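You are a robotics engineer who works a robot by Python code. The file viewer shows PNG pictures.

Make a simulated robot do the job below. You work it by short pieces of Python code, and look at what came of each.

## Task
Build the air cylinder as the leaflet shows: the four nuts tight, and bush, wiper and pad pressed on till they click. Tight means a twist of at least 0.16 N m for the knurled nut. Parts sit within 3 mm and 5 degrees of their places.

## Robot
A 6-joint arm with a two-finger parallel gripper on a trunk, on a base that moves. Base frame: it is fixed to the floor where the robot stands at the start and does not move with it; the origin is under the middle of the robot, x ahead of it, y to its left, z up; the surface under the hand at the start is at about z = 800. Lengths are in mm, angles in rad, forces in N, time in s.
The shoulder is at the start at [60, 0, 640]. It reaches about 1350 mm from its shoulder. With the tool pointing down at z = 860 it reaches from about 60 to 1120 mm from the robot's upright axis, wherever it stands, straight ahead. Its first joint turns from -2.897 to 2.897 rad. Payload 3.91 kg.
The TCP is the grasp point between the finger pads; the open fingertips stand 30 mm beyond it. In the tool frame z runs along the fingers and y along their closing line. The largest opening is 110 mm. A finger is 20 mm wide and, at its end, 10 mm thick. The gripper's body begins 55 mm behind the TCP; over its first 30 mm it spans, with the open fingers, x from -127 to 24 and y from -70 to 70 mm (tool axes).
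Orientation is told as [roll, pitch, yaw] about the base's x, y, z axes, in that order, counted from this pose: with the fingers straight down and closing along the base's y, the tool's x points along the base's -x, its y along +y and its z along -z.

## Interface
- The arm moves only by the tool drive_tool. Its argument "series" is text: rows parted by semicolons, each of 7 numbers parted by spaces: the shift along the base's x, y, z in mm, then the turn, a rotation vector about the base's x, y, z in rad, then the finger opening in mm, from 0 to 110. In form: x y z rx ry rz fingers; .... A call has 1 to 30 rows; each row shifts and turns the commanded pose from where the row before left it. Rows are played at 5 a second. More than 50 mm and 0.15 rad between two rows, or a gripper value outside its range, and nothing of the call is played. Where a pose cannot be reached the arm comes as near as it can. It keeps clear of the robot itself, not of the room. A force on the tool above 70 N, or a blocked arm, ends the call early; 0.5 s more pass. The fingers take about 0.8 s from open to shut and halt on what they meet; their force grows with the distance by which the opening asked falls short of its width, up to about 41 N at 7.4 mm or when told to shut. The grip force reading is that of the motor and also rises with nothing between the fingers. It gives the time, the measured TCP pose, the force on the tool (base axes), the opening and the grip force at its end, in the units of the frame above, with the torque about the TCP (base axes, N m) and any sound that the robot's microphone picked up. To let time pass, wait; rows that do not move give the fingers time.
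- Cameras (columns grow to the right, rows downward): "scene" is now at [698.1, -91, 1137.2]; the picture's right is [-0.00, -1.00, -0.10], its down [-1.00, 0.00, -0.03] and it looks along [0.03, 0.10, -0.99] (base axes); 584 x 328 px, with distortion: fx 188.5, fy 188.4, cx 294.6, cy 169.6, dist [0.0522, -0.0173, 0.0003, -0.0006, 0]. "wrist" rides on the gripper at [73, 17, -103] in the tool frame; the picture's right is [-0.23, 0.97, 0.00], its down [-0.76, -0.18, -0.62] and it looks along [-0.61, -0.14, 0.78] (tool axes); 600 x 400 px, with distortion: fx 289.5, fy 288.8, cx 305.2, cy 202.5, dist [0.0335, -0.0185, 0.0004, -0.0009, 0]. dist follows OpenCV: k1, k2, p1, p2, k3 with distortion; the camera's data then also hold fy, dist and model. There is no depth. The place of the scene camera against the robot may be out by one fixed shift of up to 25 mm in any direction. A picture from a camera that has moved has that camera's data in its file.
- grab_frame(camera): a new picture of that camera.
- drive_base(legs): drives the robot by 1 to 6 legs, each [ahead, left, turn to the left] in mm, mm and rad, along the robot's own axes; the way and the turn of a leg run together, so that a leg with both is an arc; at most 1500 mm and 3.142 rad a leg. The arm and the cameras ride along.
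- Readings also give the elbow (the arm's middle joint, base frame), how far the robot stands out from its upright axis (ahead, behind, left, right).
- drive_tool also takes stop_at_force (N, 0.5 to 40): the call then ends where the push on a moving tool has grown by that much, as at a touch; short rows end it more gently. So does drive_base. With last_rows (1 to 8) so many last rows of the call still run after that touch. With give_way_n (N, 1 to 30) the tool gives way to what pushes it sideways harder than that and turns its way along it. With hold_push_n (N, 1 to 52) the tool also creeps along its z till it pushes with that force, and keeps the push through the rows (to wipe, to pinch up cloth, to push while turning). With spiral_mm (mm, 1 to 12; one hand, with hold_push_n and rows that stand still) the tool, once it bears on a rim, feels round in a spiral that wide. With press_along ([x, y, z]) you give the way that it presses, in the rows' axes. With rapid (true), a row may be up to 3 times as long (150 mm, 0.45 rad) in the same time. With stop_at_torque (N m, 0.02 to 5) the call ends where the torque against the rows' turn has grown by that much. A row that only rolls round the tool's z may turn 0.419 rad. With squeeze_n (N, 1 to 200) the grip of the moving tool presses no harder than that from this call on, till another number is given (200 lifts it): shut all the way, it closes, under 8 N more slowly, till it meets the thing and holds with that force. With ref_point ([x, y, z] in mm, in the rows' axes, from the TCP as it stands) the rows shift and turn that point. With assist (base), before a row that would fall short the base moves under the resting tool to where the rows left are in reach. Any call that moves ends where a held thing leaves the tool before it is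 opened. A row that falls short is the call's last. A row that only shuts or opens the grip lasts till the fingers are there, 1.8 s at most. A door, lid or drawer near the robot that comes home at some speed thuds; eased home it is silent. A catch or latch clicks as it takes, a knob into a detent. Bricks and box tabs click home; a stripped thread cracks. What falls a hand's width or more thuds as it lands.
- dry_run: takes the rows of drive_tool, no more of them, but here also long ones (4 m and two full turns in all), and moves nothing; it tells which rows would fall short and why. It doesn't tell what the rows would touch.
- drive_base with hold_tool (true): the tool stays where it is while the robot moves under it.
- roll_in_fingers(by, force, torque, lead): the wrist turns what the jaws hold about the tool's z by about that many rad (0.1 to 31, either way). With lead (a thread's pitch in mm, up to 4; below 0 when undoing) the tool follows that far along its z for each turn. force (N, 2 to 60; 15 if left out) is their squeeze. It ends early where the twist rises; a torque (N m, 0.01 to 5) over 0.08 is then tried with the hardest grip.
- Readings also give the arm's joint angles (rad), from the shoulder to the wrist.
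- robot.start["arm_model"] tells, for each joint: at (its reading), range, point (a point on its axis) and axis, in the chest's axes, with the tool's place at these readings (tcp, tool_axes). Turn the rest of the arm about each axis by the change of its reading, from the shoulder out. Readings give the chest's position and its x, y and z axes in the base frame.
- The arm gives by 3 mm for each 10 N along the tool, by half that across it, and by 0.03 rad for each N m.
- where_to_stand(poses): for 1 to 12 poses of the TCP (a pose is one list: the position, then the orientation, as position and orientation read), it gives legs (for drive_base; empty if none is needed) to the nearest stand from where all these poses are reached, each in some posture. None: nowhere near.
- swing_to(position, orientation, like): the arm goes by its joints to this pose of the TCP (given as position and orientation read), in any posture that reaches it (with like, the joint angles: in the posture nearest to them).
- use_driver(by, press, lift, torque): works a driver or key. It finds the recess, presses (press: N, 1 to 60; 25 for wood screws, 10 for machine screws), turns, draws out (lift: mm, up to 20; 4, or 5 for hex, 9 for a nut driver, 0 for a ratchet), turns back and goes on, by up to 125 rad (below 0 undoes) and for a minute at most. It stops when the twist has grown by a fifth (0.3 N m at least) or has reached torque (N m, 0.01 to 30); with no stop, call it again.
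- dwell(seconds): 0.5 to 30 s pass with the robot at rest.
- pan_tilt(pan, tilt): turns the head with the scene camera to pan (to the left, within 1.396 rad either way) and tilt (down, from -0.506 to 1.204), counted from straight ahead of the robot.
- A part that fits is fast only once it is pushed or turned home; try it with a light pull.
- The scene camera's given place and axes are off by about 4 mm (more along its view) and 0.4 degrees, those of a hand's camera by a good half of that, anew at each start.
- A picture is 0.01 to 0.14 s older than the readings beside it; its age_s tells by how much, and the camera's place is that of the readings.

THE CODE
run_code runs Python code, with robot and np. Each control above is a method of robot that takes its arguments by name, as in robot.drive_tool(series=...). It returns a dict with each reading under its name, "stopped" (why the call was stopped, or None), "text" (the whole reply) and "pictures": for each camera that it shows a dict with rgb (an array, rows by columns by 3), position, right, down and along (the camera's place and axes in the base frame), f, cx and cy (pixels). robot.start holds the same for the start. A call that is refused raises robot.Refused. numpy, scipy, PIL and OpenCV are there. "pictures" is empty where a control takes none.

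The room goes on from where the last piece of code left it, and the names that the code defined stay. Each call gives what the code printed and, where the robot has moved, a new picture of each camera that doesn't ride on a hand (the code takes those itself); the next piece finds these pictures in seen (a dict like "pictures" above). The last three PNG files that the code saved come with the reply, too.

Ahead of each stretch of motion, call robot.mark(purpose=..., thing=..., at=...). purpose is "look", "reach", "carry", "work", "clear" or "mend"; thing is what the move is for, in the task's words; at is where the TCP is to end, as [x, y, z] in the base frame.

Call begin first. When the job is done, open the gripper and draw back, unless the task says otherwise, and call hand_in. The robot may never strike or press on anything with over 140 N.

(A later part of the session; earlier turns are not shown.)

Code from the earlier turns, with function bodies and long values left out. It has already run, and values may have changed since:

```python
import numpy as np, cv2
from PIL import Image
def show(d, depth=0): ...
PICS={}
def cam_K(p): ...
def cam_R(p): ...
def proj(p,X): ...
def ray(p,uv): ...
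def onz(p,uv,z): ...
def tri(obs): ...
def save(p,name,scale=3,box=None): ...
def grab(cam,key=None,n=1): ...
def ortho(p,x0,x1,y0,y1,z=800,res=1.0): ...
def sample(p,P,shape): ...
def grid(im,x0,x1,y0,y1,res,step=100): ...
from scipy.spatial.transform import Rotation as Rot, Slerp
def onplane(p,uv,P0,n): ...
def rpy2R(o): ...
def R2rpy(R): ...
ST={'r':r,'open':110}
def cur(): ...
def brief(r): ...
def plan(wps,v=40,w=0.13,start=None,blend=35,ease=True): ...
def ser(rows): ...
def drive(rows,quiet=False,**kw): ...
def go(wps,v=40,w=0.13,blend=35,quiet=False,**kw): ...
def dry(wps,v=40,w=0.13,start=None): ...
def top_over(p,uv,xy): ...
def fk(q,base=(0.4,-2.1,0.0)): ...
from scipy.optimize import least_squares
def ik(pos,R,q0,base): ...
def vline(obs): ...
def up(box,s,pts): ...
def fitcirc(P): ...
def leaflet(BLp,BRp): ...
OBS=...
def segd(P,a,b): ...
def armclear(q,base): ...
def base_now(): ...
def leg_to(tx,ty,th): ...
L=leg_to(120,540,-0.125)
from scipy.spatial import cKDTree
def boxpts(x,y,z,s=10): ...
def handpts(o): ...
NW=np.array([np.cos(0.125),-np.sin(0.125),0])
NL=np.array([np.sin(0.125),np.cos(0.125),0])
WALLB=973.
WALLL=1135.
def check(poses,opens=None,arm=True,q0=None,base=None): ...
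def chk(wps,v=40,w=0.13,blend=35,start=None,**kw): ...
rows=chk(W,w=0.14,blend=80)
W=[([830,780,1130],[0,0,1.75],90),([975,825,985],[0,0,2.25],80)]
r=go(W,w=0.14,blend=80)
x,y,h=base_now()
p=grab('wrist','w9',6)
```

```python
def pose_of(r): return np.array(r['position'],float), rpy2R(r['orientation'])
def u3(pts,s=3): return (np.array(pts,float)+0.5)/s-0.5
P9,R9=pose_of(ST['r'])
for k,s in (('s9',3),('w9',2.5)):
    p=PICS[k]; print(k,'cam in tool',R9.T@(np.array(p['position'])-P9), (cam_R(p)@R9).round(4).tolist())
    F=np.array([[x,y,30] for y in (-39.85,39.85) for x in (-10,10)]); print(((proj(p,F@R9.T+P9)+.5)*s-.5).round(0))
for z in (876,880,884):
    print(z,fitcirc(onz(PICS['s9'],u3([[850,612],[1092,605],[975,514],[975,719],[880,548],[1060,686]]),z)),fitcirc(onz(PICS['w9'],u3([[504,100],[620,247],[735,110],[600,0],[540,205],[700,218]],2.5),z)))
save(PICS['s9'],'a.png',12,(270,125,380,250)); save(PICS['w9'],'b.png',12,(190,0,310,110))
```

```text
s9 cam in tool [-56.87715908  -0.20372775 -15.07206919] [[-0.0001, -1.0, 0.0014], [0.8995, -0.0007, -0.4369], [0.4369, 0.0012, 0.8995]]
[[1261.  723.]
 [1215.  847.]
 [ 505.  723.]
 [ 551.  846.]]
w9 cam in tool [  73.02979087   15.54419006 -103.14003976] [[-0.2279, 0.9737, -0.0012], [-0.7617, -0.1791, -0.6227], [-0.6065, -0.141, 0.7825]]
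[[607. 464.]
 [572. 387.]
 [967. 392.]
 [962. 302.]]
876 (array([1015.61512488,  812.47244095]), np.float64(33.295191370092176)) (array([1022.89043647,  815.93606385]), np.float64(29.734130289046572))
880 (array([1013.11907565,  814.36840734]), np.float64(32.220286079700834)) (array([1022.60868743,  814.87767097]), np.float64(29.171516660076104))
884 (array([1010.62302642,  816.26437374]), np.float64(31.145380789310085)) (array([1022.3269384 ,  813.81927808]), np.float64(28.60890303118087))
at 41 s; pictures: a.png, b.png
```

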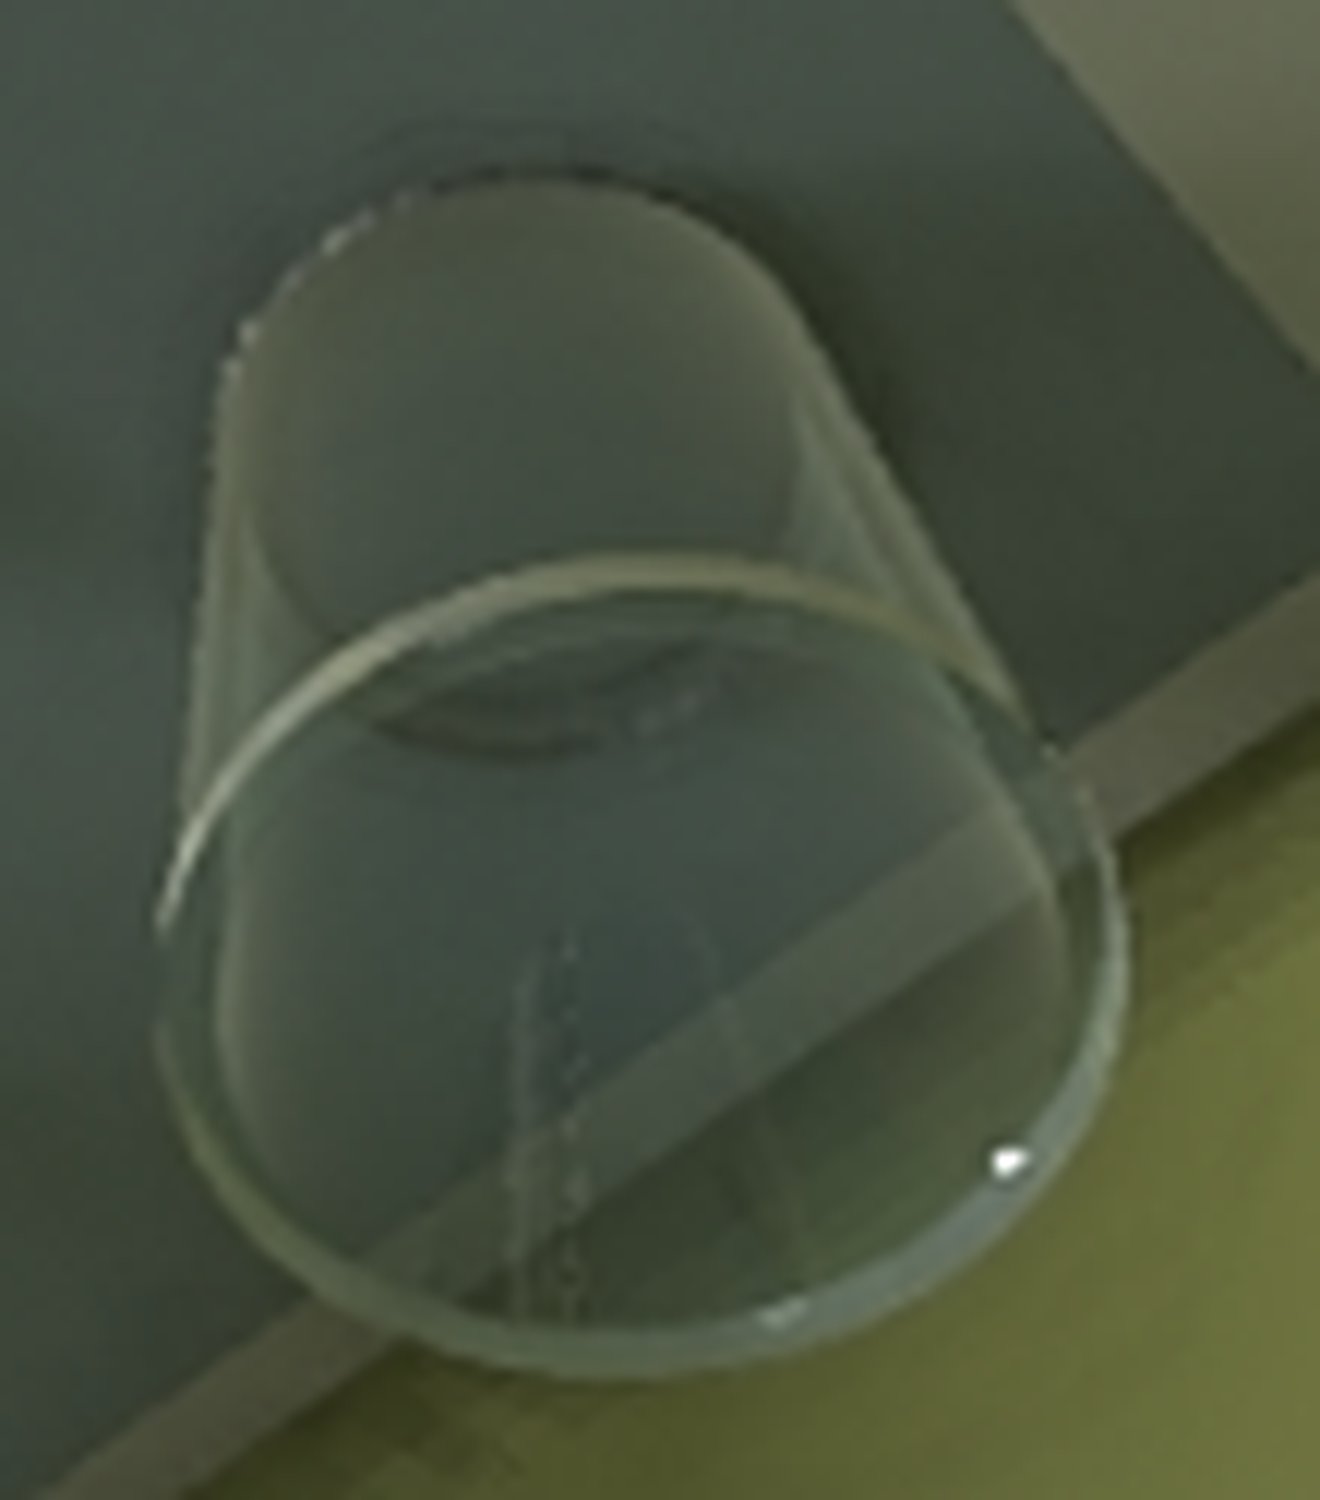

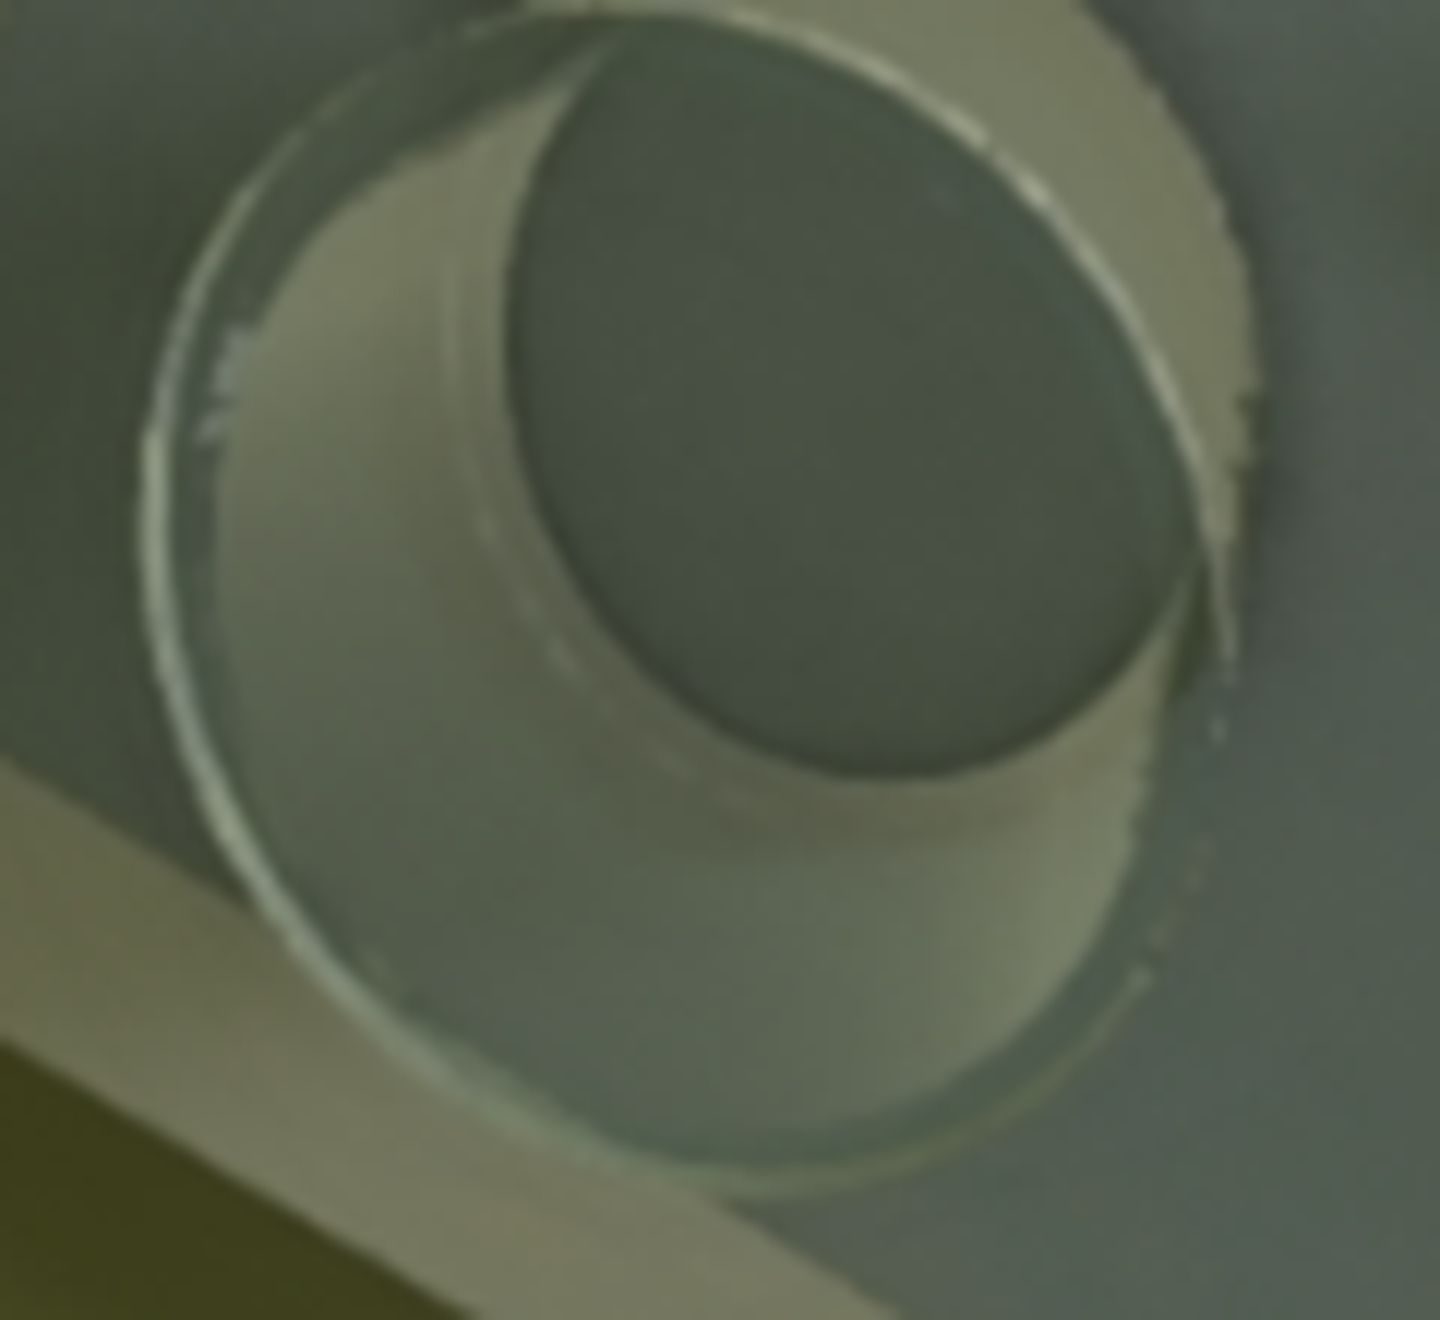

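```python
TC={'0':([584.2,-101.4,1121.4],[0,0.001,0.001]),'4':([211.8,-506.2,959.6],[0.006,-0.996,-0.243]),'5':([598.8,-482.3,1232.8],[-0.003,-0.109,-0.118]),'6':([680.3,592.3,1200.0],[0.0,-0.241,0.095]),'8':([680.8,610.6,1200.0],[-0.001,-0.246,0.101]),'9':([974.0,827.0,984.6],[-0.003,-0.004,2.253])}
for k,(P,o) in TC.items():
    s,w=PICS['s'+k],PICS['w'+k]; R=rpy2R(o)
    print(k,'w in tool',(R.T@(np.array(w['position'])-P)).round(1),Rot.from_matrix(cam_R(w)@R@(cam_R(PICS['w9'])@R9).T).as_rotvec().round(4),'s in tool',(R.T@(np.array(s['position'])-P)).round(1),'s in w',(cam_R(w)@(np.array(s['position'])-w['position'])).round(1),Rot.from_matrix(cam_R(s)@cam_R(w).T).as_rotvec().round(4))
for i in range(3):
    p=robot.grab_frame(camera='wrist')['pictures']['wrist']; print(p['position'],p['along'])
save(PICS['w9'],'a.png',10,(170,110,290,230)); save(PICS['w9'],'b.png',10,(350,100,470,220)); 
im=PICS['s9']['rgb']; save(np.hstack([im[230:328,30:140],im[230:328,400:510]]),'c.png',8)
```

```text
0 w in tool [  71.1   17.2 -103.4] [ 0.0025 -0.0001  0.0002] s in tool [-113.9   10.3  -15.9] s in w [ 35.3  87.2 181.9] [-0.2491  0.9553 -2.7904]
4 w in tool [  71.7   17.2 -102.3] [ 0.0001 -0.      0.0022] s in tool [-110.5    0.9  -14. ] s in w [ 25.4  86.8 181.9] [-0.1114  0.9666 -2.7594]
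5 w in tool [  72.2   18.7 -101.1] [0.0003 0.0006 0.0018] s in tool [-109.4    0.8  -12.3] s in w [ 23.9  86.3 182.2] [-0.1108  0.9676 -2.7584]
6 w in tool [  72.7   18.3 -102.1] [ 0.0024  0.0005 -0.001 ] s in tool [-110.4    0.3  -13.8] s in w [ 24.3  87.2 182.9] [-0.1135  0.967  -2.7588]
8 w in tool [  73.3   18.4 -102.3] [0.0026 0.0032 0.0027] s in tool [-56.6   0.3 -14.7] s in w [ 12.3  47.3 150. ] [-0.041   1.5549 -2.4639]
9 w in tool [  73.    15.5 -103.1] [0. 0. 0.] s in tool [-56.9  -0.2 -15.1] s in w [ 14.2  46.9 149.9] [-0.0373  1.5528 -2.4643]
[1008.   760.  1087.4] [-0.2731  0.5636 -0.7796]
[1008.   760.  1087.4] [-0.2731  0.5636 -0.7796]
[1008.   760.  1087.4] [-0.2731  0.5636 -0.7796]
at 41 s; pictures: a.png, b.png, c.png
```

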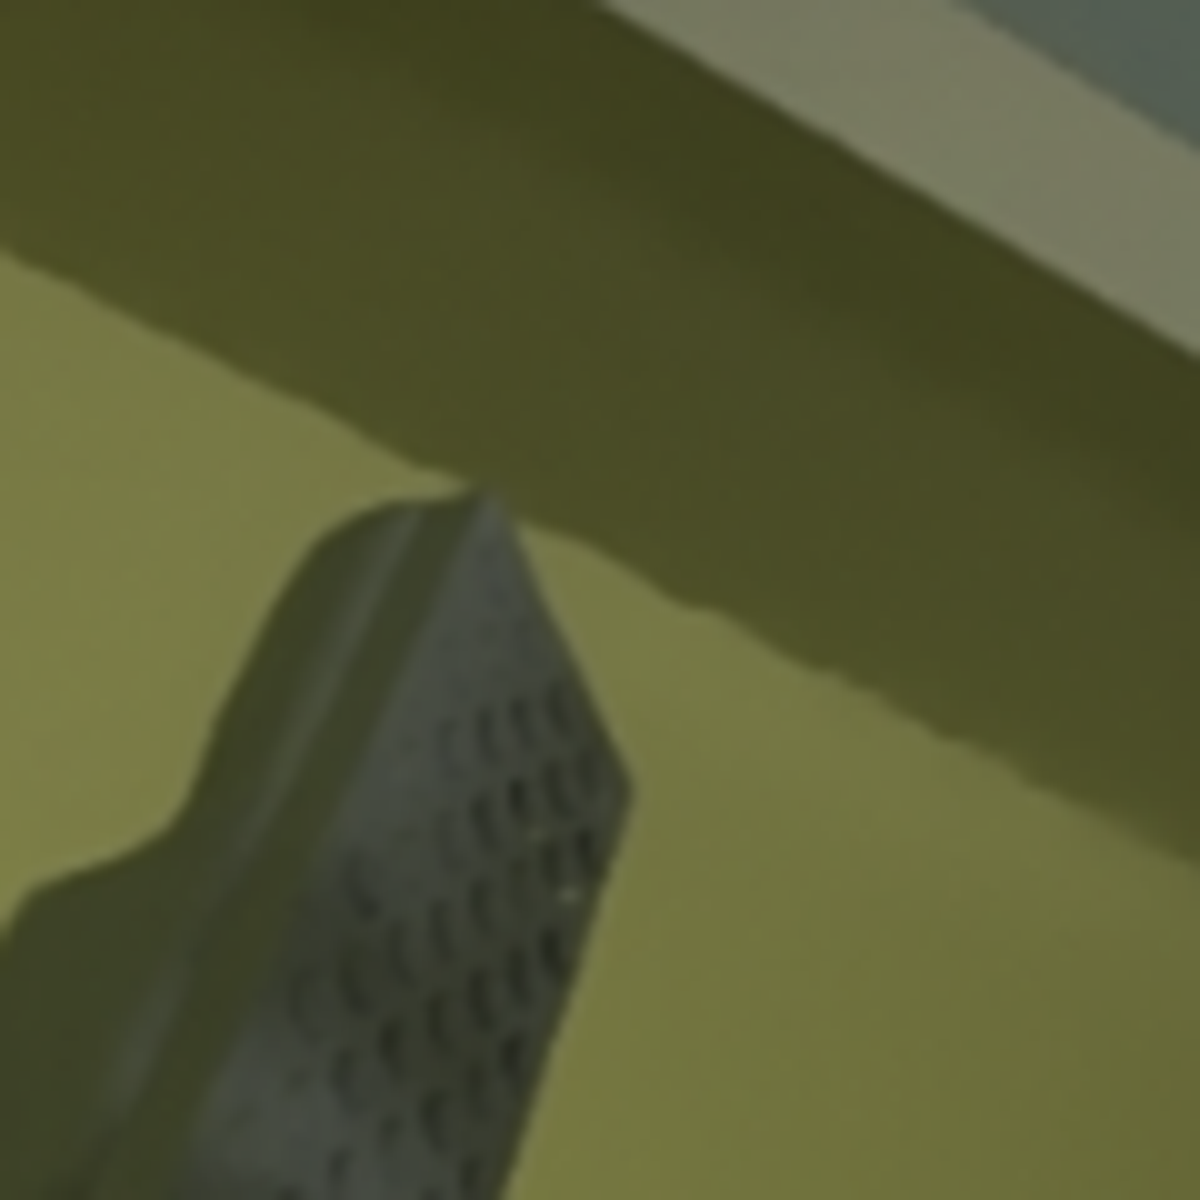

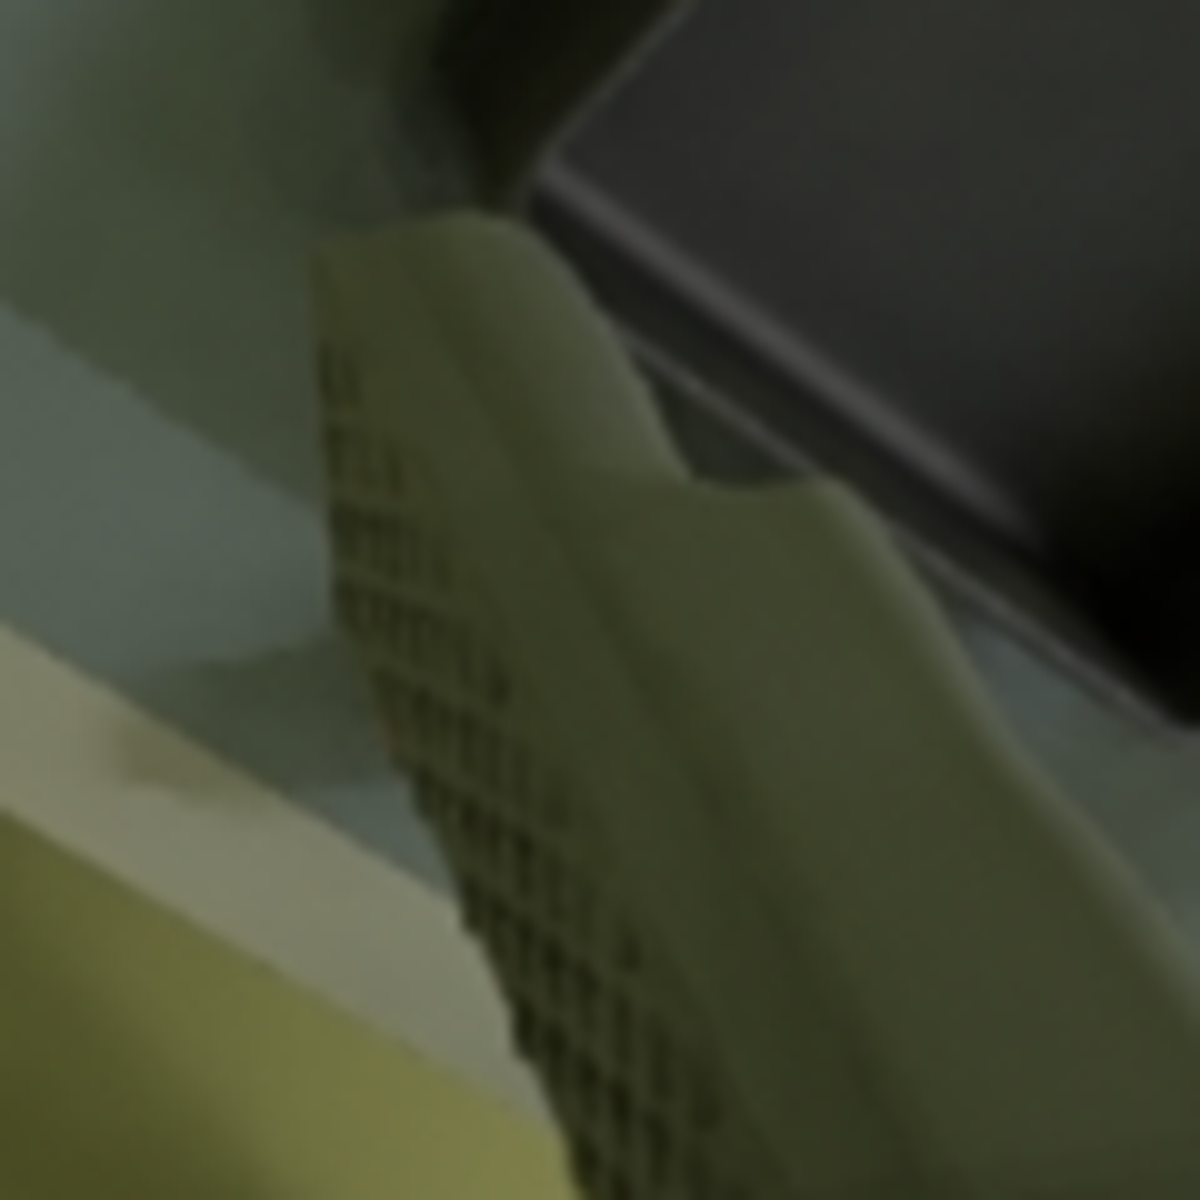

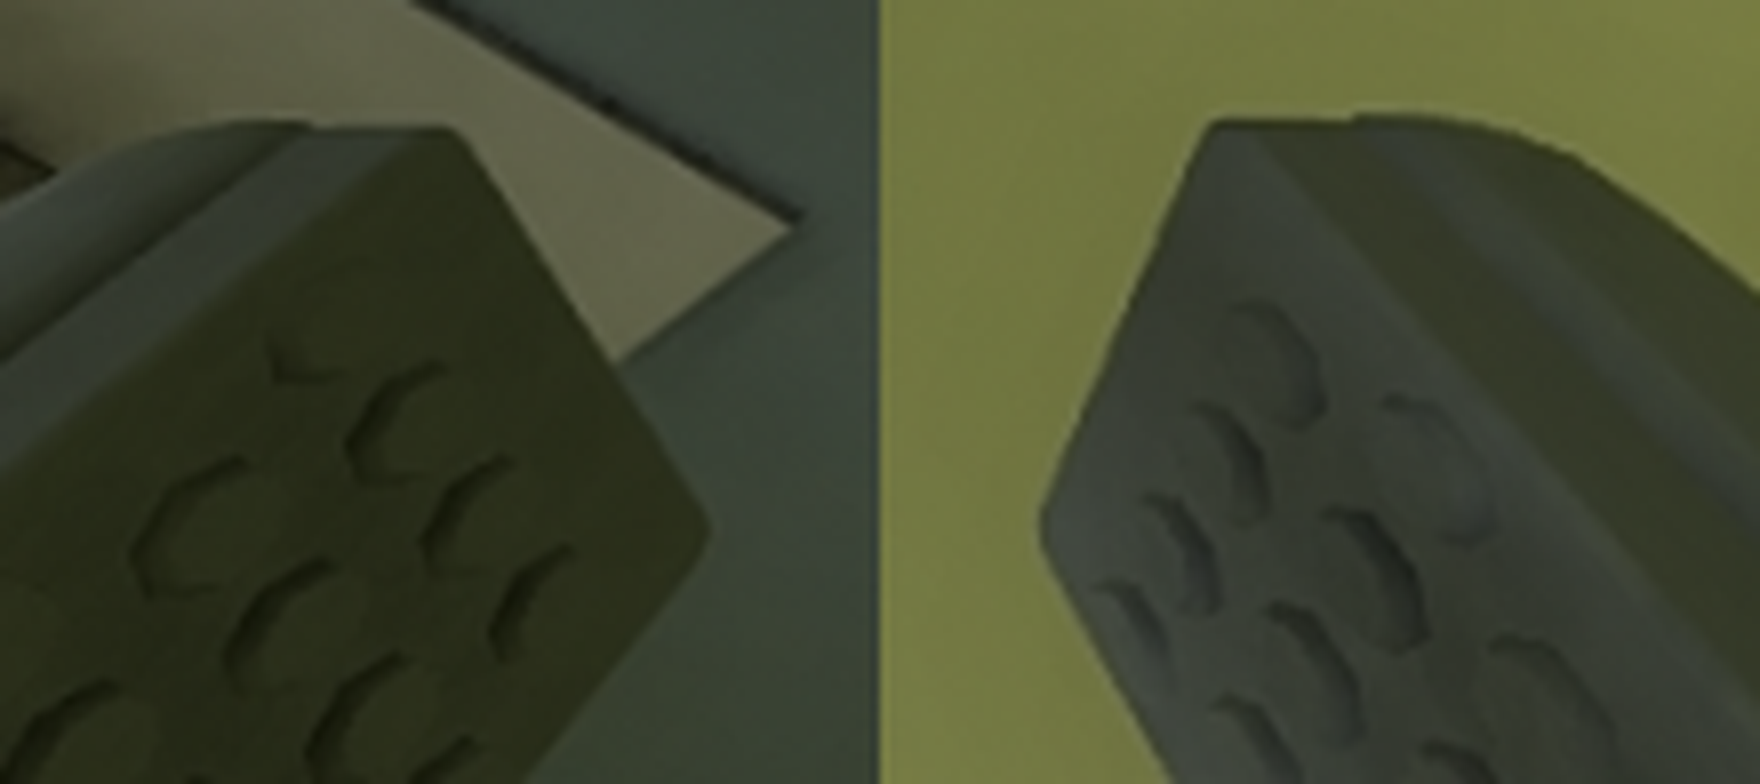

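```python
def S3(x,y): return u3([x,y],3)
def W25(x,y): return u3([x,y],2.5)
def WF(x,y): return np.array([599,399])-u3([x,y],2.5)
LM={}
def add(name,kind,**obs):
    LM.setdefault(name,{'kind':kind,'obs':{}})['obs'].update({k:np.array(v,float) for k,v in obs.items()})
add('A','b',s0=S3(1011,733),s1=S3(941,261),s3=S3(51,727),s5=S3(389,804),w0=W25(707,158))
add('B','b',s0=S3(1257,776),s1=S3(1174,290),s3=S3(470,677),s5=S3(566,803),s4=S3(292,649))
add('C','b',s0=S3(991,910),s1=S3(914,427),s3=S3(47,974))
add('D','b',s0=S3(1239,963),s1=S3(1113,452),s3=S3(451,859),s5=S3(553,945),s4=S3(133,804))
add('R1','m',s1=S3(1073,411),s5=S3(212,975),w0=W25(574,196))
add('R2','m',s1=S3(1213,427),s3=S3(402,903),s5=S3(312,978),w0=W25(446,208))
add('R3','m',s1=S3(1036,527),w0=W25(537,42))
add('R4','m',s1=S3(1160,543),w0=W25(394,57))
add('redT','d',s6=S3(570,776),s7=S3(581,423),s8=S3(607,424),w9=W25(1395,433))
add('blueT','d',s6=S3(490,956),s7=S3(549,561),s8=S3(574,563),w9=W25(1488,550))
add('nutA','d',s6=S3(451,767),s7=S3(465,414),s8=S3(490,415))
add('nutB','d',s6=S3(403,901),s7=S3(461,523),s8=S3(485,523))
add('nutD','d',s5=S3(1150,634),w5=WF(1011,795),s3=S3(981,496))
add('sleeve','d',s5=S3(989,539),w5=WF(818,735))
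add('orT','d',s1=S3(622,492),s2=S3(1251,885),s7=S3(1582,822),s8=S3(1598,827))
add('grT','d',s0=S3(277,85),s2=S3(922,73),s6=S3(1357,457))
add('capH1','d',s0=S3(323,811),s1=S3(215,358),s2=S3(955,641),s7=S3(1325,697),s8=S3(1346,702))
add('capH2','d',s0=S3(261,858),s1=S3(178,408),s2=S3(920,663),s7=S3(1265,726),s8=S3(1286,731))
add('capH3','d',s0=S3(303,929),s1=S3(266,468),s2=S3(945,718),s7=S3(1291,774),s8=S3(1311,779))
add('capH4','d',s0=S3(366,883),s1=S3(305,425),s2=S3(985,700),s7=S3(1352,747),s8=S3(1371,752))
add('sigS1','b',s6=S3(883,847),s7=S3(882,489),s8=S3(905,491))
add('sigS2','b',s6=S3(992,876),s7=S3(977,510),s8=S3(1000,513))
add('tcorner','m',s9=S3(1163,497),w9=W25(433,130))
add('tcorner2','m',s9=S3(1228,485),w9=W25(384,160))
add('fhole','d',s9=S3(604,494))
add('lTL','m',s6=S3(1027,404),s2=S3(468,230),w6=WF(769,471))
add('lBR','m',s0=S3(468,654),s1=S3(288,177),s2=S3(1045,540),s7=S3(1412,589),s8=S3(1434,594))
add('sBL','m',s0=S3(902,531),w0=W25(850,321),s5=S3(312,660))
add('sBR','m',s3=S3(825,503),w0=W25(188,380),s5=S3(882,657),w5=WF(737,905))
add('sTR','m',s3=S3(1195,225),s5=S3(879,314),w5=WF(666,451))
add('aTR','m',s4=S3(1422,83),w4=WF(940,346))
add('aBR','m',s4=S3(1389,881),w4=WF(1205,818))
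add('pad','m',s0=S3(740,731),s1=S3(649,264),s2=S3(1370,661),w0=W25(1001,86))
def blob(p,uv,rad,sign):
    g=p['rgb'].astype(float).mean(2); uv=np.array(uv,float); H,Wd=g.shape
    for it in range(4):
        x0,y0=np.round(uv).astype(int); R=int(rad+2); ys,xs=np.mgrid[max(0,y0-R):min(H,y0+R+1),max(0,x0-R):min(Wd,x0+R+1)]
        d=np.hypot(xs-uv[0],ys-uv[1]); v=sign*g[ys,xs]; bg=np.median(v[(d>rad-0.5)&(d<=rad+1)]); 
        w=np.clip(v-bg-0.15*(v[d<=rad].max()-bg),0,None)*np.clip(rad+0.5-d,0,1)
        if w.sum()<=0: break
        uv=np.array([(w*xs).sum(),(w*ys).sum()])/w.sum()
    return uv
def tiles(items,name,half=10,s=8,cols=10):
    T=[]
    for lab,p,uv in items:
        M=np.array([[s,0,half*s-uv[0]*s],[0,s,half*s-uv[1]*s]],float); t=cv2.warpAffine(p['rgb'],M,(2*half*s,2*half*s),flags=cv2.INTER_CUBIC)
        t=np.clip(t.astype(float)*min(2.5,220/max(1,np.percentile(t,99))),0,255).astype(np.uint8)
        cv2.drawMarker(t,(half*s,half*s),(255,0,255),cv2.MARKER_CROSS,10,1); cv2.putText(t,lab,(2,12),0,0.42,(255,255,0),1); T.append(t)
    while len(T)%cols: T.append(np.zeros_like(T[0]))
    Image.fromarray(np.vstack([np.hstack(T[i:i+cols]) for i in range(0,len(T),cols)])).save(name)
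it=[]
for n,l in LM.items():
    for k,uv in l['obs'].items():
        if l['kind']=='d' and n!='sleeve': uv=blob(PICS[k],uv,3.0 if n.startswith(('cap','nut')) else 2.3,-1)
        l['obs'][k]=uv; it.append((n+' '+k,PICS[k],uv))
tiles(it[:60],'a.png'); tiles(it[60:],'b.png'); print(len(it))
```

```text
112
at 41 s; pictures: a.png, b.png
```

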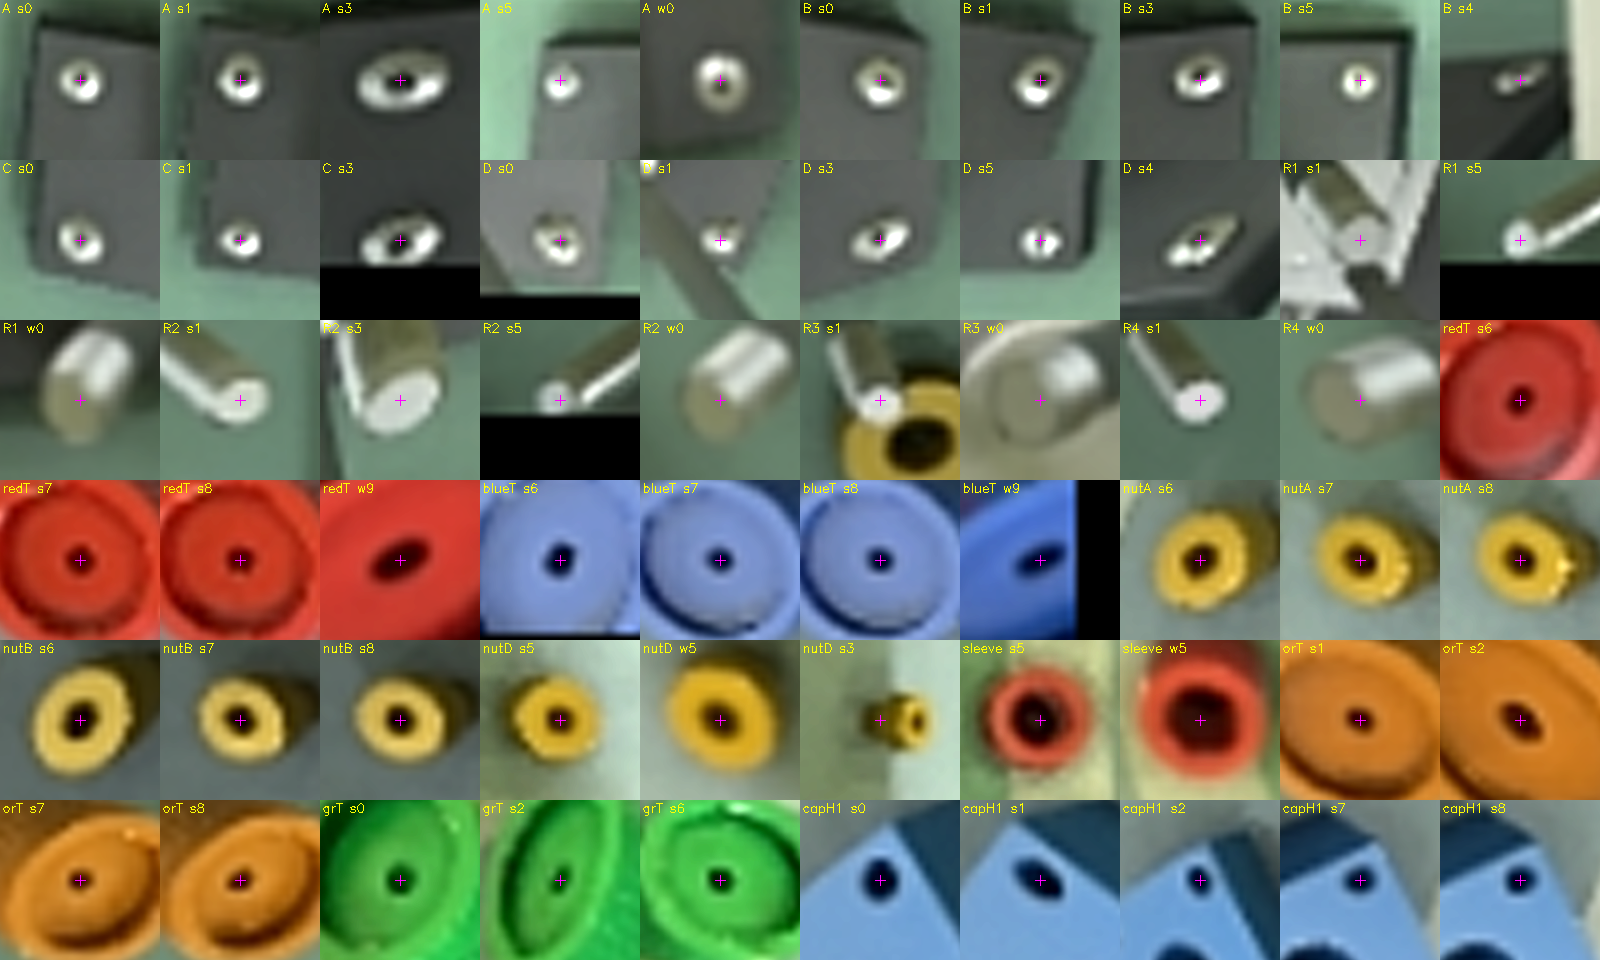

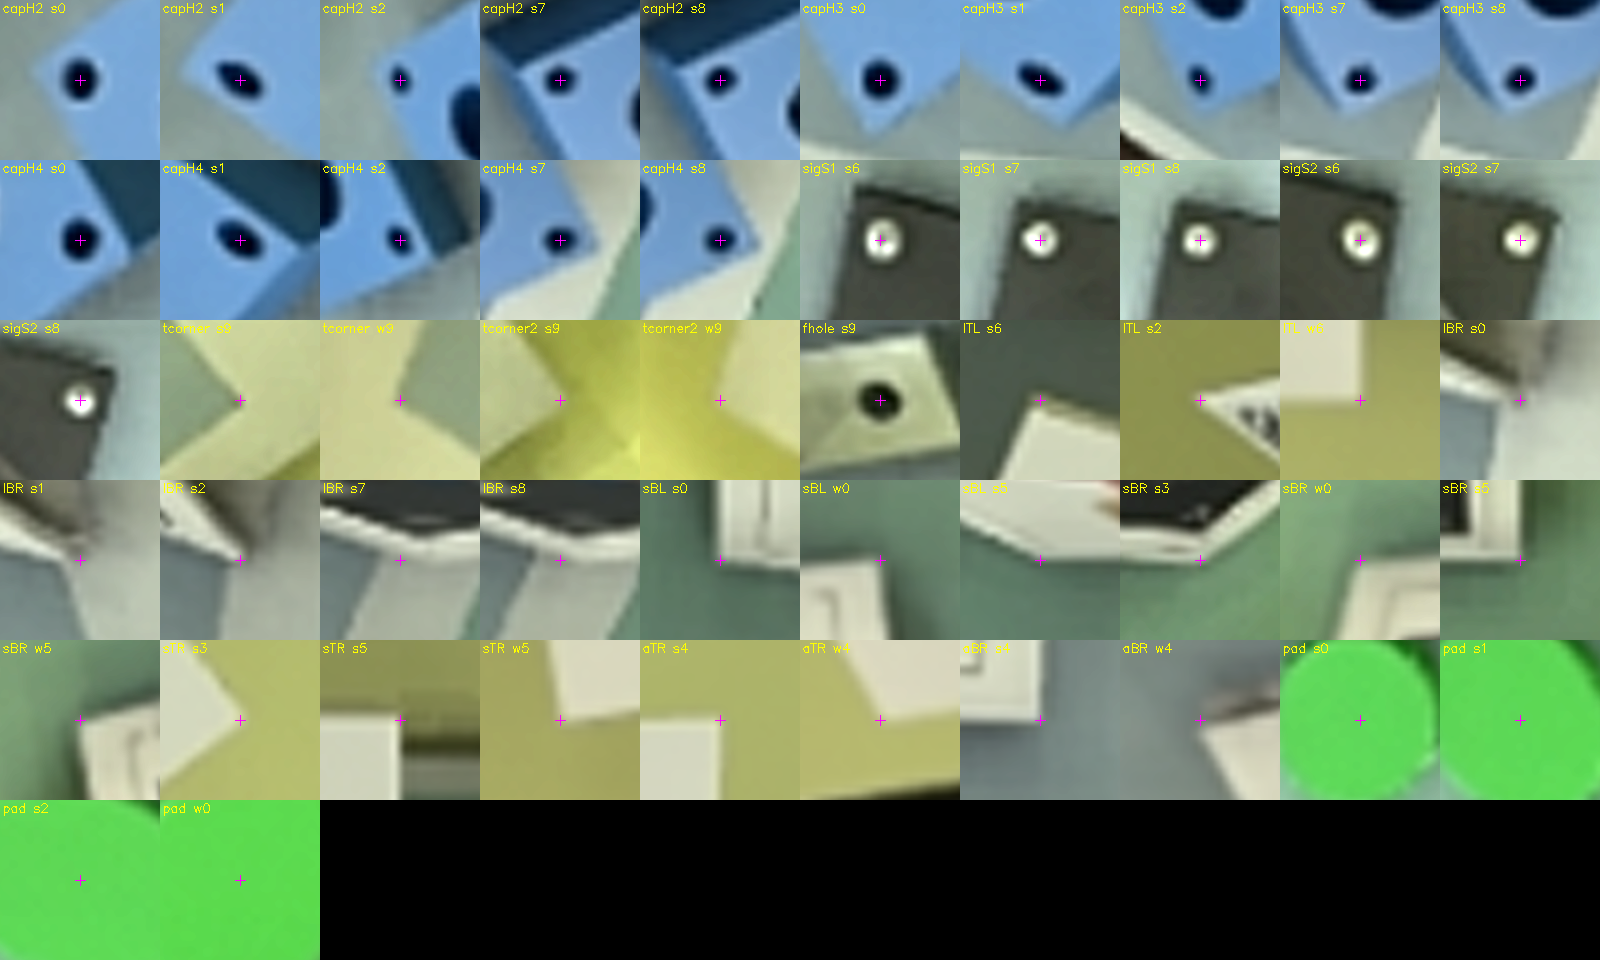

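```python
for n,k,d in [('R1','w0',(-.5,1.3)),('R2','w0',(-.5,1.0)),('R3','w0',(-1.4,.7)),('R4','w0',(-1.8,.6)),('R2','s5',(-.5,-.4)),('nutD','s3',(4.5,.1)),('sleeve','w5',(0,-.3))]: LM[n]['obs'][k]+=d
for n in ('lBR','fhole'): LM.pop(n)
TC['1']=([584.4,-101.7,1121.2],[0,0.001,0.001]); TC['2']=TC['1']; TC['3']=TC['1']; TC['7']=([682.4,592.1,1199.5],[0,-0.241,0.095])
FO=[('w9',79.7,1,-1,up((170,110),10,[490,484])),('w9',79.7,-1,-1,up((170,110),10,[636,790])),('w9',79.7,1,1,up((350,100),10,[310,243])),('w9',79.7,-1,1,up((350,100),10,[335,615])),
    ('s9',79.7,-1,1,up((30,230),8,[455,127])),('s9',79.7,1,1,up((30,230),8,[715,528])),('s9',79.7,-1,-1,up((290,230),8,[1210,121])),('s9',79.7,1,-1,up((290,230),8,[1035,528])),
    ('s1',109.9,-1,1,S3(245,730)),('s1',109.9,1,1,S3(341,846)),('s1',109.9,-1,-1,S3(1463,739)),('s1',109.9,1,-1,S3(1371,853)),
    ('w0',109.9,1,-1,W25(472,414)),('w0',109.9,-1,-1,W25(518,484)),('w0',109.9,1,1,W25(1036,296)),('w0',109.9,-1,1,W25(1037,382))]
FIXH={'7','8','9'}
HEAD={'0':0,'1':0,'2':0,'3':0,'4':0,'5':0,'6':0,'7':0,'8':-0.117,'9':-0.117}
def rv(v): return Rot.from_rotvec(v).as_matrix()
def projRC(p,R,c,X):
    Xc=(np.atleast_2d(X)-c)@R.T; K,d=cam_K(p); a=Xc[:,0]/Xc[:,2]; b=Xc[:,1]/Xc[:,2]; r2=a*a+b*b; k=1+d[0]*r2+d[1]*r2*r2
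    return np.c_[K[0,0]*(a*k+2*d[2]*a*b+d[3]*(r2+2*a*a))+K[0,2],K[1,1]*(b*k+d[2]*(r2+2*b*b)+2*d[3]*a*b)+K[1,2]]
def nominal(prefix,keys):
    c=np.mean([rpy2R(TC[k][1]).T@(np.array(PICS[prefix+k]['position'])-TC[k][0]) for k in keys],0)
    R=Rot.from_matrix([cam_R(PICS[prefix+k])@rpy2R(TC[k][1]) for k in keys]).mean().as_matrix(); return c,R
CAL={}
def bundle(robotframe=False,verbose=True):
    views=sorted(TC); names=list(LM)
    wc,wR=nominal('w',[k for k in views if 'w'+k in PICS]); sc,sR=nominal('s',[k for k in views if k in FIXH and 's'+k in PICS])
    X0=[LM[n].get('X',tri([(PICS[k],uv) for k,uv in LM[n]['obs'].items()])[0]) for n in names]
    free=[k for k in views if k not in FIXH]
    def unpack(x):
        g=x[:24]; T=x[24:24+6*len(views)].reshape(-1,6); F=x[24+6*len(views):24+6*len(views)+6*len(free)].reshape(-1,6); X=x[24+6*len(views)+6*len(free):].reshape(-1,3); return g,T,F,X
    def cams(x):
        g,T,F,X=unpack(x); C={};TT={}
        for i,k in enumerate(views):
            P=np.array(TC[k][0])+T[i,:3]; R=rv(T[i,3:])@rpy2R(TC[k][1]); TT[k]=(P,R)
            C['w'+k]=(rv(g[3:6])@wR@R.T,P+R@(wc+g[:3]))
            S=rv([0,0,HEAD[k]])@g[12:15] if robotframe else g[12:15]
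            if k in FIXH: Rn=rv(g[21:24])@sR@R.T; cn=P+R@(sc+g[18:21])
            else: j=free.index(k); Rn=rv(F[j,3:])@cam_R(PICS['s'+k]); cn=np.array(PICS['s'+k]['position'])+F[j,:3]
            C['s'+k]=(rv(g[9:12])@Rn,cn+Rn.T@g[6:9]+S)
        return C,TT
    def f(x,rep=False):
        g,T,F,X=unpack(x); C,TT=cams(x); r=[g[:3]/3,g[3:6]/0.005,g[6:9]/5,g[9:12]/0.007,g[12:15]/20,[g[15]/0.7,g[16]/0.5,g[17]/0.3],g[18:21]/0.4,g[21:24]/0.001,(T[:,:3]/0.6).ravel(),(T[:,3:]/0.0015).ravel(),(F[:,:3]/0.6).ravel(),(F[:,3:]/0.0015).ravel()]
        for k in views:
            P,R=TT[k]
            for pre,c0,R0_ in (('w',wc,wR),('s',sc,sR)):
                if pre+k in PICS and (pre=='w' or k in FIXH):
                    r.append((P+R@c0-PICS[pre+k]['position'])/0.6); r.append(Rot.from_matrix(R0_@R.T@cam_R(PICS[pre+k]).T).as_rotvec()/0.0015)
        for n,Xi in zip(names,X):
            for k,uv in LM[n]['obs'].items():
                e=projRC(PICS[k],*C[k],Xi)[0]-uv; r.append(e/(0.45 if LM[n]['kind']=='m' else 0.25))
                if rep and np.abs(e).max()>0.7: print('   ',n,k,e.round(2))
        for k,o,sx,sy,uv in FO:
            P,R=TT[k[1:]]; e=projRC(PICS[k],*C[k],P+R@np.array([sx*(10+g[15]),sy*(o/2+g[17]),30+g[16]]))[0]-uv; r.append(e/(0.8 if k[0]=='s' else 0.5))
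            if rep and np.abs(e).max()>0.7: print('    finger',k,sx,sy,e.round(2))
        return np.concatenate([np.ravel(a) for a in r])
    x0=np.r_[np.zeros(24+6*len(views)+6*len(free)),np.ravel(X0)]
    s=least_squares(f,x0,loss='soft_l1',f_scale=2.5,x_scale='jac',max_nfev=25); g,T,F,X=unpack(s.x)
    sd=np.sqrt(np.diag(np.linalg.inv(s.jac.T@s.jac)))
    print('cost',round(s.cost,1),'n',len(s.fun)-len(s.x)); 
    if verbose: f(s.x,True)
    print('wrist',g[:6].round(4),sd[:6].round(4)); print('scene',g[6:12].round(4),'S',g[12:15].round(2),sd[12:15].round(2),'fing',g[15:18].round(2))
    Rn=rv(g[21:24])@sR
    return dict(wc=wc+g[:3],wR=rv(g[3:6])@wR,sc=sc+g[18:21]+Rn.T@g[6:9],sR=rv(g[9:12])@Rn,S=g[12:15],d=g[6:9],dR=rv(g[9:12]),nom=(wc,wR,sc,sR),robotframe=robotframe,X=dict(zip(names,X)),C=cams(s.x)[0],fing=g[15:18])
import time; t0=time.time()
ca=bundle(False); cb=bundle(True,False); print(time.time()-t0)
for n,X in ca['X'].items(): print(n,X.round(1),end='; ')
```

```text
cost 82.0 n 205
    lTL s2 [-0.21 -0.74]
    finger w9 1 -1 [-0.15  1.04]
    finger w9 1 1 [0.24 0.74]
    finger w9 -1 1 [ 0.18 -1.82]
    finger s9 1 1 [0.32 0.81]
    finger s1 -1 1 [-0.71 -0.13]
    finger w0 1 -1 [ 2.17 -0.6 ]
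    finger w0 1 1 [-0.02 -0.75]
wrist [-6.014e-01  9.379e-01 -6.158e-01 -3.700e-03 -3.500e-03  9.000e-04] [5.2750e-01 3.3250e-01 2.0073e+00 2.0000e-03 1.9000e-03 1.2000e-03]
scene [ 2.4247e+00 -3.3810e-01  7.3093e+00 -6.0000e-04  6.3000e-03 -4.0000e-03] S [ 9.75 -3.73 -1.41] [0.4  0.31 2.08] fing [-0.51 -3.9   0.83]
cost 271.4 n 205
wrist [ 1.0259e+00  1.9588e+00 -5.6635e+00 -6.4000e-03  2.0000e-04  2.0000e-04] [7.124e-01 4.154e-01 2.776e+00 2.300e-03 2.100e-03 1.300e-03]
scene [ 2.5205e+00  5.4450e-01  3.9093e+00  1.0000e-04  2.7000e-03 -3.5000e-03] S [ 4.9  -1.22 -0.43] [0.84 0.45 2.85] fing [-0.26 -4.98  2.13]
119.41374635696411
A [ 596.8 -131.1  814.8]; B [ 580.5 -252.1  813.8]; C [ 505.5 -119.   814.2]; D [ 489.5 -239.9  814.7]; R1 [ 570.1 -165.3  954.6]; R2 [ 563.9 -211.4  954.3]; R3 [ 524.4 -159.4  954. ]; R4 [ 518.2 -205.1  955. ]; redT [701.3 792.7 834.6]; blueT [602.3 816.3 834.1]; nutA [698.2 873.4 827. ]; nutB [623.  878.5 829.5]; nutD [ 648.6 -685.4  824.5]; sleeve [ 730.4 -579.3  826.4]; orT [474.2  53.5 839.3]; grT [960.6 279.3 837.9]; capH1 [548.7 252.4 828.6]; capH2 [521.3 289.9 828.6]; capH3 [483.9 262.5 828.8]; capH4 [511.3 224.9 828.7]; sigS1 [671.4 589.8 812.1]; sigS2 [662.1 518.7 812.7]; tcorner [1085.4  862.9  800.3]; tcorner2 [1099.2  880.5  801.1]; lTL [ 873.5  560.8 1066.3]; sBL [704.6 -72.6 809.2]; sBR [ 652.1 -489.   808.1]; sTR [ 801.1 -508.3 1067.9]; aTR [ 494.3 -786.6 1067.7]; aBR [ 340.1 -742.4  803.4]; pad [596.2  15.8 823. ];
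at 41 s; pictures: none, as the robot has not moved
```

```python
class GN: pass
def gauss_newton(f,x0,iters=4,eps=1e-5):
    x=x0.copy()
    for i in range(iters):
        r=f(x); J=np.array([(f(x+eps*e)-r)/eps for e in np.eye(len(x))]).T
        x=x+np.linalg.lstsq(J,-r,rcond=None)[0]
    s=GN(); s.x=x; s.fun=f(x); s.jac=J; s.cost=0.5*s.fun@s.fun; return s
_ls=least_squares
for n in LM: LM[n]['X']=ca['X'][n]
FO=[o for i,o in enumerate(FO) if i not in (3,12)]
least_squares=lambda f,x0,**k: gauss_newton(f,x0)
t0=time.time(); ca=bundle(False); least_squares=_ls; print(time.time()-t0)
for n,X in ca['X'].items(): print(n,X.round(1),end='; ')
```

```text
cost 48.9 n 201
    finger w9 1 -1 [0.31 0.73]
    finger s9 1 1 [0.09 0.72]
    finger s1 -1 -1 [-0.78 -0.1 ]
    finger w0 1 1 [ 0.15 -0.92]
wrist [-7.4780e-01  2.0390e-01  3.8761e+00 -1.7000e-03 -7.1000e-03  4.0000e-04] [0.45   0.3123 0.7271 0.0019 0.0018 0.0012]
scene [ 1.8781e+00 -6.3950e-01  7.3189e+00 -2.8000e-03  7.1000e-03 -3.9000e-03] S [10.8  -3.97 -5.45] [0.38 0.3  0.81] fing [-0.62 -0.18  0.47]
10.125428199768066
A [ 598.7 -130.7  810.7]; B [ 582.5 -251.6  809.7]; C [ 507.3 -118.6  809.6]; D [ 491.5 -239.5  810.3]; R1 [ 571.6 -165.1  950.4]; R2 [ 565.4 -211.1  950. ]; R3 [ 525.9 -159.2  949.7]; R4 [ 519.7 -204.8  950.7]; redT [703.9 792.3 833.6]; blueT [605.9 815.5 833.5]; nutA [699.9 876.8 820.2]; nutB [623.8 882.5 821.8]; nutD [ 651.1 -685.2  819.6]; sleeve [ 732.7 -578.9  821.7]; orT [475.5  54.3 833.9]; grT [963.1 280.1 833.9]; capH1 [550.5 253.4 823.7]; capH2 [523.  291.  823.8]; capH3 [485.6 263.6 823.8]; capH4 [513.  225.9 823.7]; sigS1 [673.3 590.8 806.8]; sigS2 [663.8 519.4 806.6]; tcorner [1084.   862.6  798.4]; tcorner2 [1097.5  880.   799.2]; lTL [ 875.3  561.4 1062.7]; sBL [706.5 -72.1 805.3]; sBR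 [ 654.5 -488.5  803. ]; sTR [ 803.1 -508.  1063.4]; aTR [ 490.3 -780.  1064. ]; aBR [ 340.8 -738.5  804.3]; pad [598.   16.4 818.2];
at 41 s; pictures: none, as the robot has not moved
```

```python
CAL=ca; CP={}
def setcam(p,R,c):
    q=dict(p); q['position']=np.array(c); q['right'],q['down'],q['along']=R; return q
for k,(R,c) in CAL['C'].items():
    if k in PICS: CP[k]=setcam(PICS[k],R,c)
POSE={}
def fuse(r,w,s):
    wc,wR,sc,sR=CAL['nom']; P,R=pose_of(r)
    Rs=[R,cam_R(w).T@wR,cam_R(s).T@sR]; Rf=Rot.from_matrix(Rs).mean().as_matrix()
    Pf=np.mean([P,np.array(w['position'])-Rf@wc,np.array(s['position'])-Rf@sc],0); return Pf,Rf
def snap(key,n=6,out=True):
    w=grab('wrist','w'+key,n); s=grab('scene','s'+key,n); r=ST['r']; P,R=fuse(r,w,s); POSE[key]=(P,R,r['gripper_width'])
    TC_all[key]=(r['position'],r['orientation'])
    CP['w'+key]=setcam(w,CAL['wR']@R.T,P+R@CAL['wc']); CP['s'+key]=setcam(s,CAL['sR']@R.T,P+R@CAL['sc']+CAL['S'])
    print('fused',P.round(2),R2rpy(R).round(4))
    if out: save(s,'s.png',3); save(w,'w.png',2.5)
    return P,R
TC_all={}
P,R=snap('9',out=False)
st=up((270,125),12,[[155,960],[1130,980],[650,550],[620,1380],[300,1290],[1000,1230],[960,640],[330,660]])
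wt=up((190,0),12,[[138,520],[770,1197],[1235,670],[300,970],[250,180],[1140,990],[1040,180]])
for z in (876,880,884):
    print(z,fitcirc(onz(CP['s9'],st,z)),fitcirc(onz(CP['w9'],wt,z)))
print('bottom',fitcirc(onz(CP['s9'],up((270,125),12,[[540,170],[235,365],[340,235],[780,290],[520,755]]),799.5)),fitcirc(onz(CP['w9'],up((190,0),12,[[505,320],[890,780],[640,670],[1130,680],[560,110]]),799.5)))
print('corner',vline([(CP['s6'],[[232/3,0],[400/3,168/3],[160+270/10,60+480/10]]),(CP['s9'],u3([[1100,240],[1390,243],[1700,255]])),(CP['w9'],u3([[0,645],[365,303],[455,217]],2.5))]))
```

```text
fused [974.67 827.38 984.88] [-0.0024 -0.0033  2.2531]
876 (array([1020.84684852,  812.8044209 ]), np.float64(29.88196432779512)) (array([1019.87858368,  814.73431379]), np.float64(28.992771779227528))
880 (array([1018.41142684,  814.71707283]), np.float64(28.812263542731127)) (array([1019.61186633,  813.68108217]), np.float64(28.432841876965163))
884 (array([1015.97600517,  816.62972477]), np.float64(27.742562757632165)) (array([1019.34514898,  812.62785054]), np.float64(27.87291197475885))
bottom (array([1020.39071871,  813.07308681]), np.float64(28.703752598191613)) (array([1019.48991409,  813.73594611]), np.float64(25.228114934817068))
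corner (array([1126.82610649, 1001.63523949]), array([-3. , -3.6, -2.3,  0.5,  1.4,  2.4,  2.4,  1.3,  1.3]))
at 41 s; pictures: none, as the robot has not moved
```

```python
WALLB=985.; NW=np.array([np.cos(0.132),-np.sin(0.132),0]); YAW=-0.132
def cur():
    if ST.get('fused_for') is ST['r']: return ST['fused']
    return pose_of(ST['r'])
_snap=snap
def snap(key,n=6,out=True):
    P,R=_snap(key,n,out); ST['fused']=(P,R); ST['fused_for']=ST['r']; return P,R
P,R=snap('9',out=False)
robot.mark(purpose='reach',thing='tube',at=[1019.7,813.8,884])
r=go([([1019.7,813.8,935],[0,0,2.25]),([1019.7,813.8,884],None,78)],v=20,blend=15)
P,R=snap('10')
```

```text
fused [974.67 827.38 984.88] [-0.0024 -0.0033  2.2531]
t 42.8 pos [1019.5, 810.8, 883.6] ori [0.003, 0.002, 2.243] F [-0.3, 0.2, -0.4] M [-0.01, -0.02, -0.01] w 77.6 g 0.0 stop None
    joint angles: [-0.421, 0.506, 0.0, 1.227, -0.003, 1.407, -1.941]
    joints allow a turn about the tool's z of: [4.887, -1.047]
fused [1019.35  811.6   883.35] [0.0034 0.0027 2.2436]
at 43 s; pictures: scene, s.png, w.png
```

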